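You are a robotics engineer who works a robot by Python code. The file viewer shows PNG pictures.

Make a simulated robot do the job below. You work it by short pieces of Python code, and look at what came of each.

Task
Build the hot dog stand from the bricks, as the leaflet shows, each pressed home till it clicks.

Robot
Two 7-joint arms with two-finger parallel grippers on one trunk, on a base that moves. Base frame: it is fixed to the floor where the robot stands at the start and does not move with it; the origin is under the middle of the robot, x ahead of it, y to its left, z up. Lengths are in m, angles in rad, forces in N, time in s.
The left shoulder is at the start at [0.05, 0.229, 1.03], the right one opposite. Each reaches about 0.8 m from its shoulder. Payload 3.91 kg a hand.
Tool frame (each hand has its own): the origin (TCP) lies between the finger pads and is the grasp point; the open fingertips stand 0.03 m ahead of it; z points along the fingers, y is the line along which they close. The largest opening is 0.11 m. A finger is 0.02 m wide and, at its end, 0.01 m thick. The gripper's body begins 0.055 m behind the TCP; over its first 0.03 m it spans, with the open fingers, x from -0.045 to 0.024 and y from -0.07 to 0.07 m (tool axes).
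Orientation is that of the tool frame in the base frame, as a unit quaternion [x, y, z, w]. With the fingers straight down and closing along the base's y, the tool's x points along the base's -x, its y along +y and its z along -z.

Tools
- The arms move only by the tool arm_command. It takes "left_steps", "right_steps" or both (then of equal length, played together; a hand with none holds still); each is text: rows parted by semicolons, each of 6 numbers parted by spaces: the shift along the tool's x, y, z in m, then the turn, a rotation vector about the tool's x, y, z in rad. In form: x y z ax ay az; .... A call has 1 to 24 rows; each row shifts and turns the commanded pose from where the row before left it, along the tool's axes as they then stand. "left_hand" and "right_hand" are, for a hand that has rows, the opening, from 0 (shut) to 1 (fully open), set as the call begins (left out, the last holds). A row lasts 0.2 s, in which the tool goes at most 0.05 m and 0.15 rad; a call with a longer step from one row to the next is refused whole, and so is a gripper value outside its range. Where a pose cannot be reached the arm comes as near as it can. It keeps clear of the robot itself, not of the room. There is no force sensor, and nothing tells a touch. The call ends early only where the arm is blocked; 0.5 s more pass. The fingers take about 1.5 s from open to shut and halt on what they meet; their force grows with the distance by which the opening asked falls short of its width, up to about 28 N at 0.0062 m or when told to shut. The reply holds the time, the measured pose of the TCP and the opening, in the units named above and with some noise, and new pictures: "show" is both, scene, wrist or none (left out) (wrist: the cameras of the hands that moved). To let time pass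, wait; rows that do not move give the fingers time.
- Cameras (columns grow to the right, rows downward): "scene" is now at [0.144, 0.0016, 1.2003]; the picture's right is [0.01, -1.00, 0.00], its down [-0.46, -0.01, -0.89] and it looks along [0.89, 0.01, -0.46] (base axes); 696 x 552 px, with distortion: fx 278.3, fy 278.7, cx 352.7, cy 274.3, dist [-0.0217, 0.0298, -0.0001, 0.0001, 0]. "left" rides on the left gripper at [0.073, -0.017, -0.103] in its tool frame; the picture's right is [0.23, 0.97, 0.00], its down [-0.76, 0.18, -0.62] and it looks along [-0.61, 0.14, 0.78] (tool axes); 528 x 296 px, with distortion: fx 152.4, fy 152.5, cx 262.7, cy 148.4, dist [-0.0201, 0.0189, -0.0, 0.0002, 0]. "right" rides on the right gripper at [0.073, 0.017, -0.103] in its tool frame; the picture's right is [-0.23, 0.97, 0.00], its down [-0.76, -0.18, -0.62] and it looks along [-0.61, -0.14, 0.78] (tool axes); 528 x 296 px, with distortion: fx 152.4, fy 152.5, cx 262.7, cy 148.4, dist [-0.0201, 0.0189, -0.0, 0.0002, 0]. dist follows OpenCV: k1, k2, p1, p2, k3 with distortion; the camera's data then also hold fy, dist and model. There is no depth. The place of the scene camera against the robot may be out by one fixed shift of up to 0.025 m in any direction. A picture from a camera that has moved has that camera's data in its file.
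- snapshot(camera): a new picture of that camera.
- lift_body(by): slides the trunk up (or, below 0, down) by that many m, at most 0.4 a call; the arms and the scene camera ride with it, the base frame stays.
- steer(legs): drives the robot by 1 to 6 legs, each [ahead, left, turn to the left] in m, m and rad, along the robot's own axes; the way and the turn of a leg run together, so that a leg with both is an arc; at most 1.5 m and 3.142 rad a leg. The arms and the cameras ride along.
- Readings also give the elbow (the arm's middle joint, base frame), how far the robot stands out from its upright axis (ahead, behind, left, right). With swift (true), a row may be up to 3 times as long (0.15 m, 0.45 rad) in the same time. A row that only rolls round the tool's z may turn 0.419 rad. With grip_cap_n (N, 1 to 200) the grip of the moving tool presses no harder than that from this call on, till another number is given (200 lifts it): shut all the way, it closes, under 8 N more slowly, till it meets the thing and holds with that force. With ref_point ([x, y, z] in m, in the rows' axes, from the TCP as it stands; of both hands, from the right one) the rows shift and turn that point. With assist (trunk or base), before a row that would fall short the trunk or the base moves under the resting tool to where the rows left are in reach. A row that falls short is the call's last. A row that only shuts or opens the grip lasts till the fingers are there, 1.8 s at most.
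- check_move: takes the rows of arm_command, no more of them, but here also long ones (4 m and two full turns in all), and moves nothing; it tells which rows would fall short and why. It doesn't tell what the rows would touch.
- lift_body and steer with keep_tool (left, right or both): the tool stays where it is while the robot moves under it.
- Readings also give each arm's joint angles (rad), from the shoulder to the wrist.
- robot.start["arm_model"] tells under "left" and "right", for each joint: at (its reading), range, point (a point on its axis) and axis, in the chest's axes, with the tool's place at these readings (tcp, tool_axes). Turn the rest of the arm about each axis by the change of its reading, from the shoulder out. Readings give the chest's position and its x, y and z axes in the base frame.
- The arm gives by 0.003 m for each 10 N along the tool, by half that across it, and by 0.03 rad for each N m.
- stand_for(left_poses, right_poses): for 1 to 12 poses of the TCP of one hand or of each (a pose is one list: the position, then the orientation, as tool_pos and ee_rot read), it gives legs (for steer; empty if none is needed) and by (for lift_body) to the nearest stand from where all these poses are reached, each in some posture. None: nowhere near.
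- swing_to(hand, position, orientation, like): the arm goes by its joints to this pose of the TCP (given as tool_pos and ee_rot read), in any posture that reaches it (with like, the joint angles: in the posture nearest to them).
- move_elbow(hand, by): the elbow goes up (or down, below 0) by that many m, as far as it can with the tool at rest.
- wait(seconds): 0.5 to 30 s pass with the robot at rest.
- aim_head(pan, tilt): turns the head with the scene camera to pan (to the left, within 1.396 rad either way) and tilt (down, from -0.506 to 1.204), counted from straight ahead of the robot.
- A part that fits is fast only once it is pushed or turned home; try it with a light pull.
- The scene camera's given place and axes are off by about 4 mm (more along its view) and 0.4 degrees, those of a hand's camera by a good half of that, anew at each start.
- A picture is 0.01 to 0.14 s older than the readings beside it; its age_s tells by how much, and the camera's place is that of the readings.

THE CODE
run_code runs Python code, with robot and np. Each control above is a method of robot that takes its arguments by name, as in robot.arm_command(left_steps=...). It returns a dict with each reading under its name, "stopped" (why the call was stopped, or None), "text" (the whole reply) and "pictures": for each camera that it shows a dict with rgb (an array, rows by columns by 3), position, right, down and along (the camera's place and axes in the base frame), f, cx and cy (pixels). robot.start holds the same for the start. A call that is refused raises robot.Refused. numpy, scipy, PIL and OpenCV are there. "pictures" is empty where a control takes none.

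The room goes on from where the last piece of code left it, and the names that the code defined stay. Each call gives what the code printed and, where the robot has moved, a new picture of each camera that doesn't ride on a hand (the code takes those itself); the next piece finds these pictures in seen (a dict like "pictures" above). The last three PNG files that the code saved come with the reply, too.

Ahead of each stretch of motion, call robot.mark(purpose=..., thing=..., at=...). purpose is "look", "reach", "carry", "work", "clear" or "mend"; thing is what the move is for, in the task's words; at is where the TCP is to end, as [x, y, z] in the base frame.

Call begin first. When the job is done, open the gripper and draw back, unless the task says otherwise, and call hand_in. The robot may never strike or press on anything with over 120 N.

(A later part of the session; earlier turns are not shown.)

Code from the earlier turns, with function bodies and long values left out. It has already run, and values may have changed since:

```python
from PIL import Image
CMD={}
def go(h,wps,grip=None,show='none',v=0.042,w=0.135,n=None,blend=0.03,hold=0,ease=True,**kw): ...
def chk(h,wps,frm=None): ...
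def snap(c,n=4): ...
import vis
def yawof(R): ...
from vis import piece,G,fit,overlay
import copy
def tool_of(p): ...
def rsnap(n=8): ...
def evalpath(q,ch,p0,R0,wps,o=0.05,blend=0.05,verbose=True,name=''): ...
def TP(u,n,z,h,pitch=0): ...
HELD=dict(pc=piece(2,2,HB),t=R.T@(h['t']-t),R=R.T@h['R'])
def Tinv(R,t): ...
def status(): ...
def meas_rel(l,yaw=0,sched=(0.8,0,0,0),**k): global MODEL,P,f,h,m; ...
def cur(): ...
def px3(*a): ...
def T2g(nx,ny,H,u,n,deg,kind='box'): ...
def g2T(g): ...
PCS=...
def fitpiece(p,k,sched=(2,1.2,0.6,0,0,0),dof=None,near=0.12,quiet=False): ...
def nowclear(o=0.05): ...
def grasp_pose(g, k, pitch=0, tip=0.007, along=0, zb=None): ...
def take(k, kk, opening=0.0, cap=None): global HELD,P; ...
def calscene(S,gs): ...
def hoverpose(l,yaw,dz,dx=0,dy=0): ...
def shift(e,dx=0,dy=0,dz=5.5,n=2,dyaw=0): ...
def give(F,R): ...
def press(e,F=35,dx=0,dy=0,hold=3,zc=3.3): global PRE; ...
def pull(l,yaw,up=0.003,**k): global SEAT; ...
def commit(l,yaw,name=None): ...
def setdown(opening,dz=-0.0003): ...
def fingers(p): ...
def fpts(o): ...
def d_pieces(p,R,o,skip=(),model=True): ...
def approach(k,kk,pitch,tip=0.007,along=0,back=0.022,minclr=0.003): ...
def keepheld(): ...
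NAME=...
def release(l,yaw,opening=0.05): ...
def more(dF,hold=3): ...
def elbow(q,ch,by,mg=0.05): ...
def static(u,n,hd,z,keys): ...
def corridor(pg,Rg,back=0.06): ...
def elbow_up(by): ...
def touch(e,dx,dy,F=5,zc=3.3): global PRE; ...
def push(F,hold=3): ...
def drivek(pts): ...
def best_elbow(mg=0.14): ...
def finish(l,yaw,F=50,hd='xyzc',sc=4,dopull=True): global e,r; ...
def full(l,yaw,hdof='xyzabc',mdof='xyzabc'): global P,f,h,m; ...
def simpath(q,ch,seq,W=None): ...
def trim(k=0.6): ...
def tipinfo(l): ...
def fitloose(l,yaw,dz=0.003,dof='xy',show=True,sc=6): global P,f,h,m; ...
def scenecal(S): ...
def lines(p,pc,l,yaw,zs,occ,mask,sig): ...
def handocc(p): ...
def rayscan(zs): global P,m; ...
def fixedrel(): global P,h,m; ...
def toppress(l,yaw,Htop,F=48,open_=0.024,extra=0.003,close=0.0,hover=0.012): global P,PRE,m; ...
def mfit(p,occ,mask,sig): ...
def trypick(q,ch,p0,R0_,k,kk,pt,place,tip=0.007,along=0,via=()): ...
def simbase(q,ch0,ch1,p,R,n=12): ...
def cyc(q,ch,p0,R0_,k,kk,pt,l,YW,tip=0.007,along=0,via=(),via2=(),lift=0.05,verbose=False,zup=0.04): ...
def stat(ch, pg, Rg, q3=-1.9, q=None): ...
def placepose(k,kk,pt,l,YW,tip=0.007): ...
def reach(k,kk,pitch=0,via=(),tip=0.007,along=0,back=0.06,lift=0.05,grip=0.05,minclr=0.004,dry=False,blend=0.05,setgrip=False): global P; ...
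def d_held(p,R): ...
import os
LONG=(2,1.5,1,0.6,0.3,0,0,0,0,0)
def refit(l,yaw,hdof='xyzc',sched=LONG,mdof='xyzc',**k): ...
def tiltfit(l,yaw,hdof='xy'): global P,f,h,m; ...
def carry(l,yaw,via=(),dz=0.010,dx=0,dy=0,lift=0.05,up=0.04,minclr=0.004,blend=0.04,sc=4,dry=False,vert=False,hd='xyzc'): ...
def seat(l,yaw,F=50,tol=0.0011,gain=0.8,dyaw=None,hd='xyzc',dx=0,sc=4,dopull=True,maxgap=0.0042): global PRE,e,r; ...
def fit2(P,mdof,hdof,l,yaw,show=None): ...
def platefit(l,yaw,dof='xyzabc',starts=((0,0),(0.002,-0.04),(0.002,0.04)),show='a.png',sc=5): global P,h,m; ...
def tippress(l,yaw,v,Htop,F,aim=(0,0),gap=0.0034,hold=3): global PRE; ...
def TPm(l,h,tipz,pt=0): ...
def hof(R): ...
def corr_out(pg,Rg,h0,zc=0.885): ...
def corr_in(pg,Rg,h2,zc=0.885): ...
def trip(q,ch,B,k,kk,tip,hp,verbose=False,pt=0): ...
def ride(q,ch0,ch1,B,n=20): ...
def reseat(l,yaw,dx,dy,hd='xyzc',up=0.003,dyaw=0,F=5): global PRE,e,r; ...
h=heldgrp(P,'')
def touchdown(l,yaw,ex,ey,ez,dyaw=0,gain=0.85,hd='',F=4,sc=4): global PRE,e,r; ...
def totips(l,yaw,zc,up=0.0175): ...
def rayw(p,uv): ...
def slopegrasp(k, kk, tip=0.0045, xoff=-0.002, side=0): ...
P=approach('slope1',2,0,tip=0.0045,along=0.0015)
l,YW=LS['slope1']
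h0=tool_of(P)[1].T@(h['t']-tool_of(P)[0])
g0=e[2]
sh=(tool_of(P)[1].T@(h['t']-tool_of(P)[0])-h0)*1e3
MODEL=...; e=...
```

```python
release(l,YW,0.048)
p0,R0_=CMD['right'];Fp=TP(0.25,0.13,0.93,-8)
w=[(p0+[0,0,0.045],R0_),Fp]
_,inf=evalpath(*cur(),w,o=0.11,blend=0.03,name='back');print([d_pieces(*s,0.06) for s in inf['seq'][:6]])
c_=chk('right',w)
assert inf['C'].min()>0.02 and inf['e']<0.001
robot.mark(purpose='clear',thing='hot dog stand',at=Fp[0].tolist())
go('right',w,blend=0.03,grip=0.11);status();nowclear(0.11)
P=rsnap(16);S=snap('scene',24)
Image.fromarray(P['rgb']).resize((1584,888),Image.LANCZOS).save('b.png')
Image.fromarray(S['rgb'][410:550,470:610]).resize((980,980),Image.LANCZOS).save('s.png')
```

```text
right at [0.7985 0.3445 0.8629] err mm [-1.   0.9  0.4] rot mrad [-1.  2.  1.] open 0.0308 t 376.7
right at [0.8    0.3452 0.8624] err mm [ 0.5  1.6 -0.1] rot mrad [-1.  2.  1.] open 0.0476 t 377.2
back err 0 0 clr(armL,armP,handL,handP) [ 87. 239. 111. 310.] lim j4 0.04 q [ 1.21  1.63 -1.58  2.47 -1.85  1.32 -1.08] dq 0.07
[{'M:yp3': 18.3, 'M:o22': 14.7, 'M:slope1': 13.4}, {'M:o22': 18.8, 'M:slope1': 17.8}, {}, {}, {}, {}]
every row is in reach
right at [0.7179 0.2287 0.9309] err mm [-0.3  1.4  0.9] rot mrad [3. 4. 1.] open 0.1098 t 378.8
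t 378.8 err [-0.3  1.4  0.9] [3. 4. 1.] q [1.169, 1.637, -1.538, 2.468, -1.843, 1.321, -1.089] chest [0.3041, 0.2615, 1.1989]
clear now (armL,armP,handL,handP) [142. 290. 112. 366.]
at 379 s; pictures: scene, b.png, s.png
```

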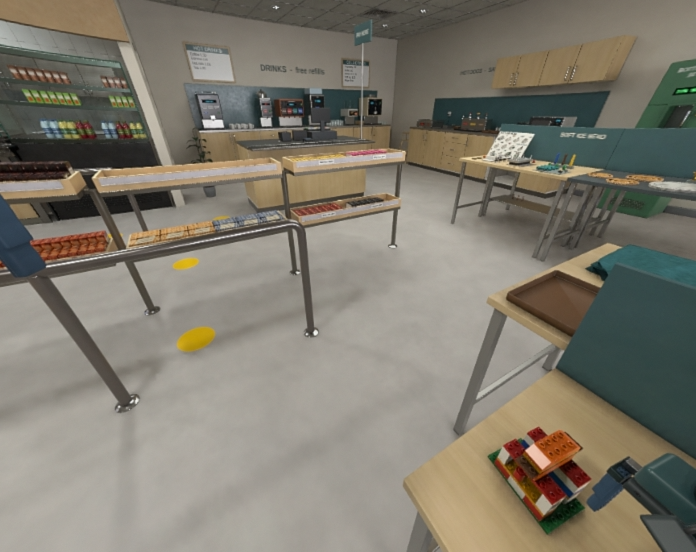

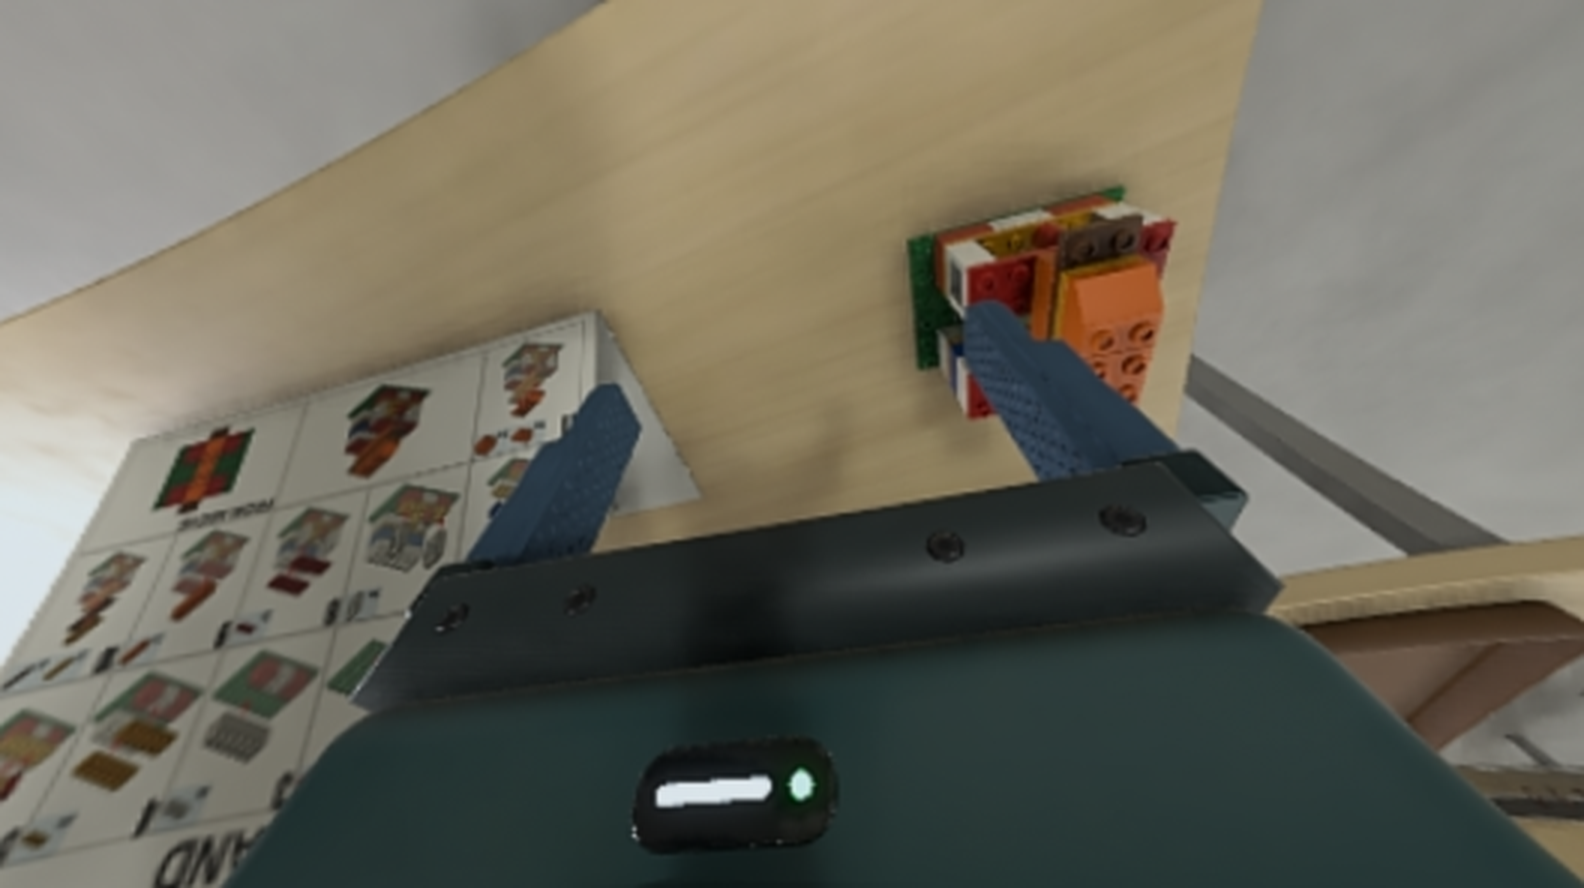

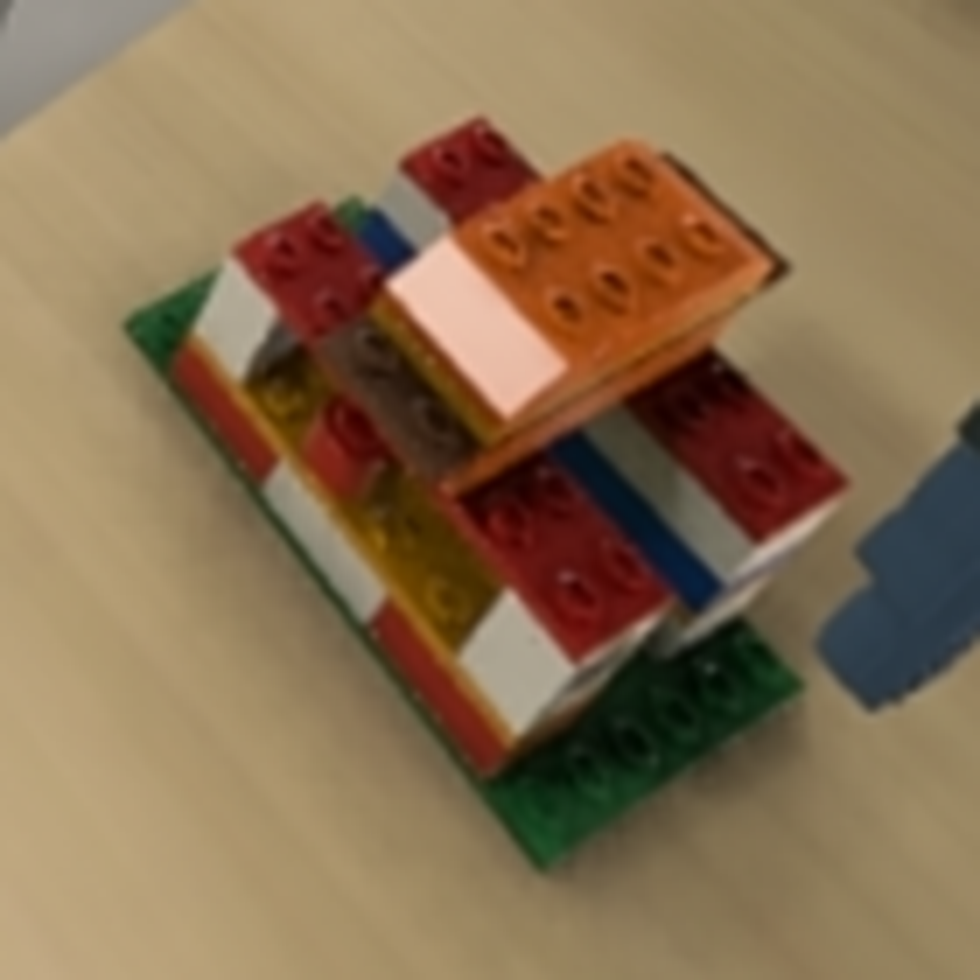

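```python
print(sorted(f for f in os.listdir('.') if f.endswith('.png'))[:60])
print([(p['name'],np.round(p['t']*1e3,1).tolist(),round(np.degrees(yawof(p['R'])))) for p in MODEL['pcs']]);print(list(PCS))
Sc=scenecal(S);mm=copy.deepcopy(MODEL);mm['dof']='xyzc';ff=fit(Sc,[mm],None,sig=0.5,sched=LONG);print(mm['t'],yawof(mm['R']),ff['cost'])
Image.fromarray(overlay(Sc,[mm],sc=7,pad=5)).save('a.png')
X=fpts(0.11)@CMD['right'][1].T+CMD['right'][0]
Y=np.vstack([vis.corners(pc,MODEL['R'],MODEL['t']) for pc in MODEL['pcs']]);print('hand to model >=',np.linalg.norm(X[:,None]-Y[None],axis=2).min())
im=np.rot90(P['rgb'][95:296,0:240],2);Image.fromarray(np.ascontiguousarray(im)).resize((1200,1005),Image.LANCZOS).save('b.png')
```

```text
['a.png', 'b.png', 'c.png', 'left.png', 'right.png', 's.png', 'scene.png']
[('base', [0.0, 0.0, 0.0], 0), ('redA', [32.0, -32.0, 6.4], 0), ('white', [0.0, -32.0, 6.4], -90), ('redB', [-32.0, -32.0, 6.4], -90), ('whiteB', [0.0, 32.0, 6.4], 180), ('yp1', [0.0, 32.0, 25.6], 0), ('yp2', [0.0, -32.0, 25.6], 0), ('rround', [-8.0, -40.0, 32.0], 0), ('yround', [8.0, -24.0, 32.0], 45), ('blue', [0.0, 32.0, 32.0], 0), ('whiteA', [0.0, 32.0, 51.2], 0), ('win1', [40.0, -32.0, 32.0], 0), ('win2', [-40.0, -32.0, 32.0], 0), ('rp1', [0.0, 32.0, 70.4], 0), ('rp2', [0.0, -32.0, 70.4], 0), ('o26', [0.0, 0.0, 76.8], 90), ('brown', [0.0, 0.0, 96.0], -90), ('yp3', [0.0, 0.0, 102.4], 90), ('slope2', [0.0, 32.0, 108.8], 90), ('o22', [0.0, 0.0, 108.8], 0), ('slope1', [0.0, -32.0, 108.8], -90)]
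['spare']
[0.828  0.3317 0.7214] -1.919908391941472 0.9268523216233976
hand to model >= 0.07372580596810402
at 379 s; pictures: a.png, b.png
```

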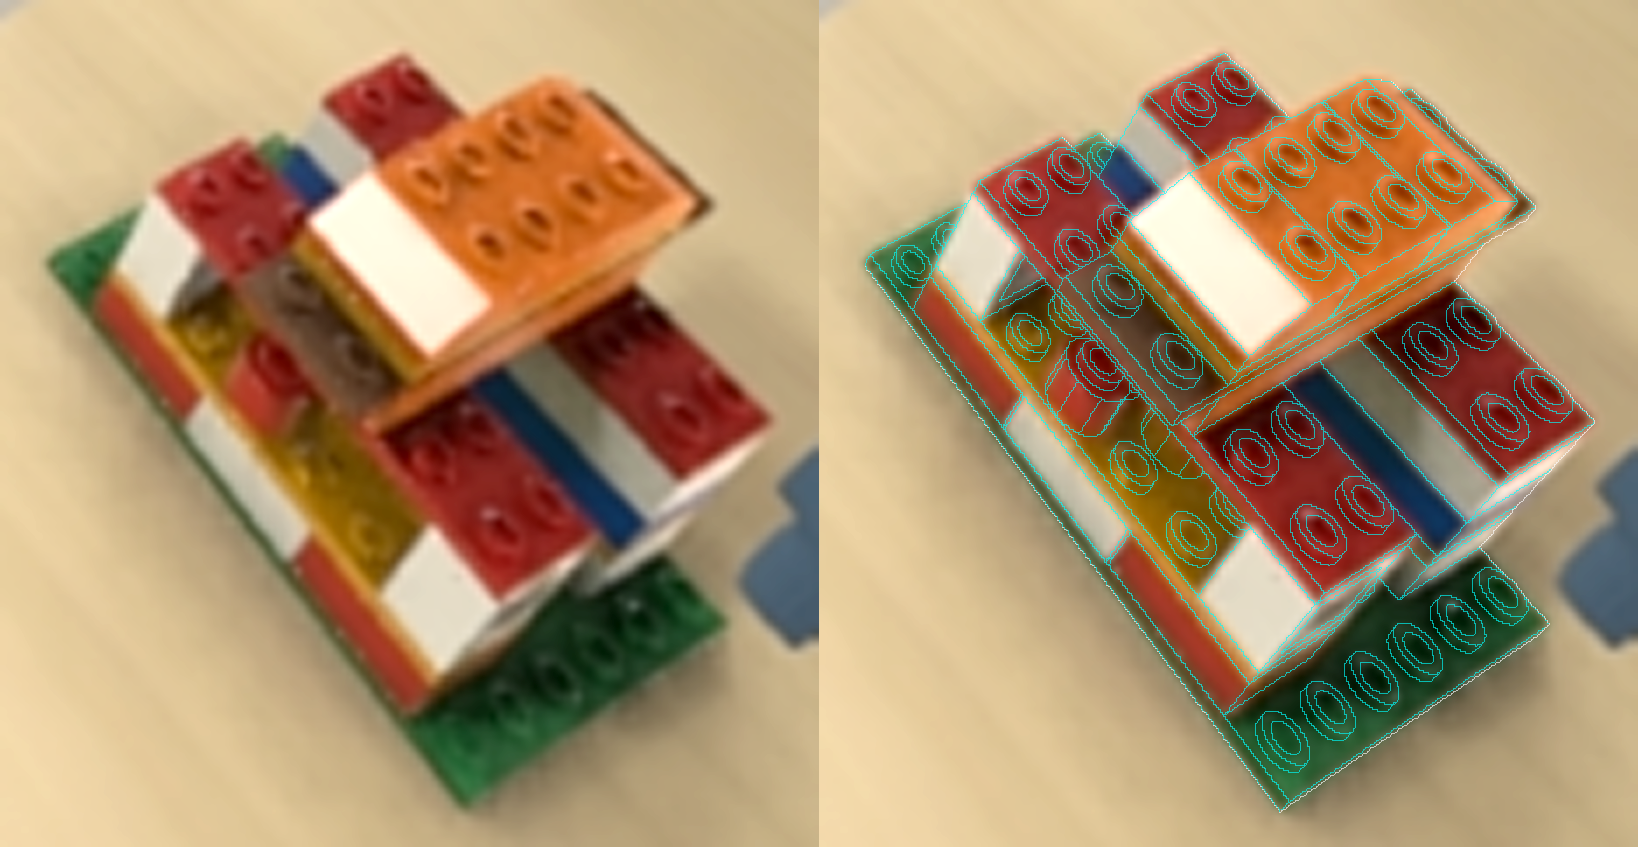

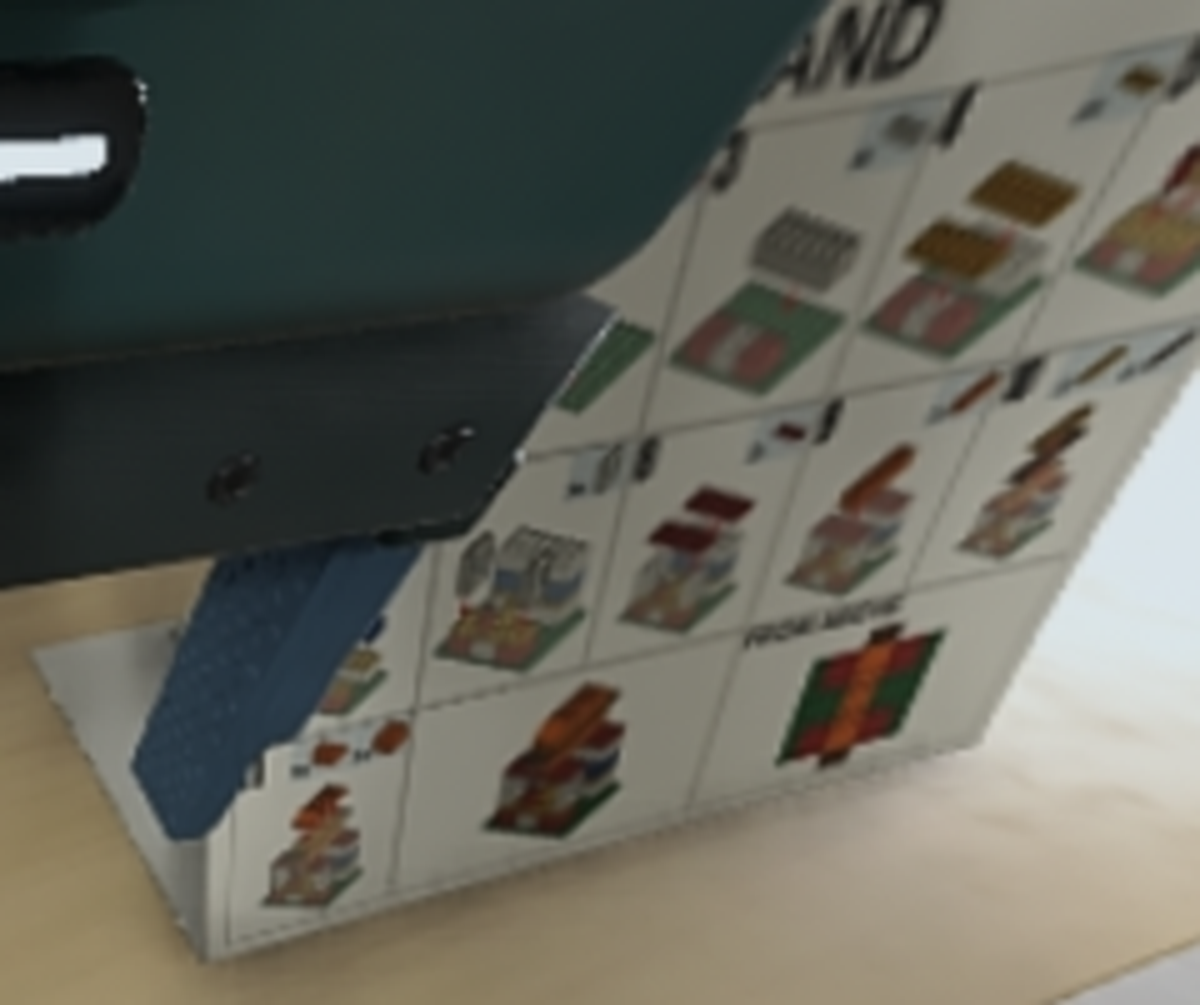

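Request:
hand_in()

```text
Handed in.
```

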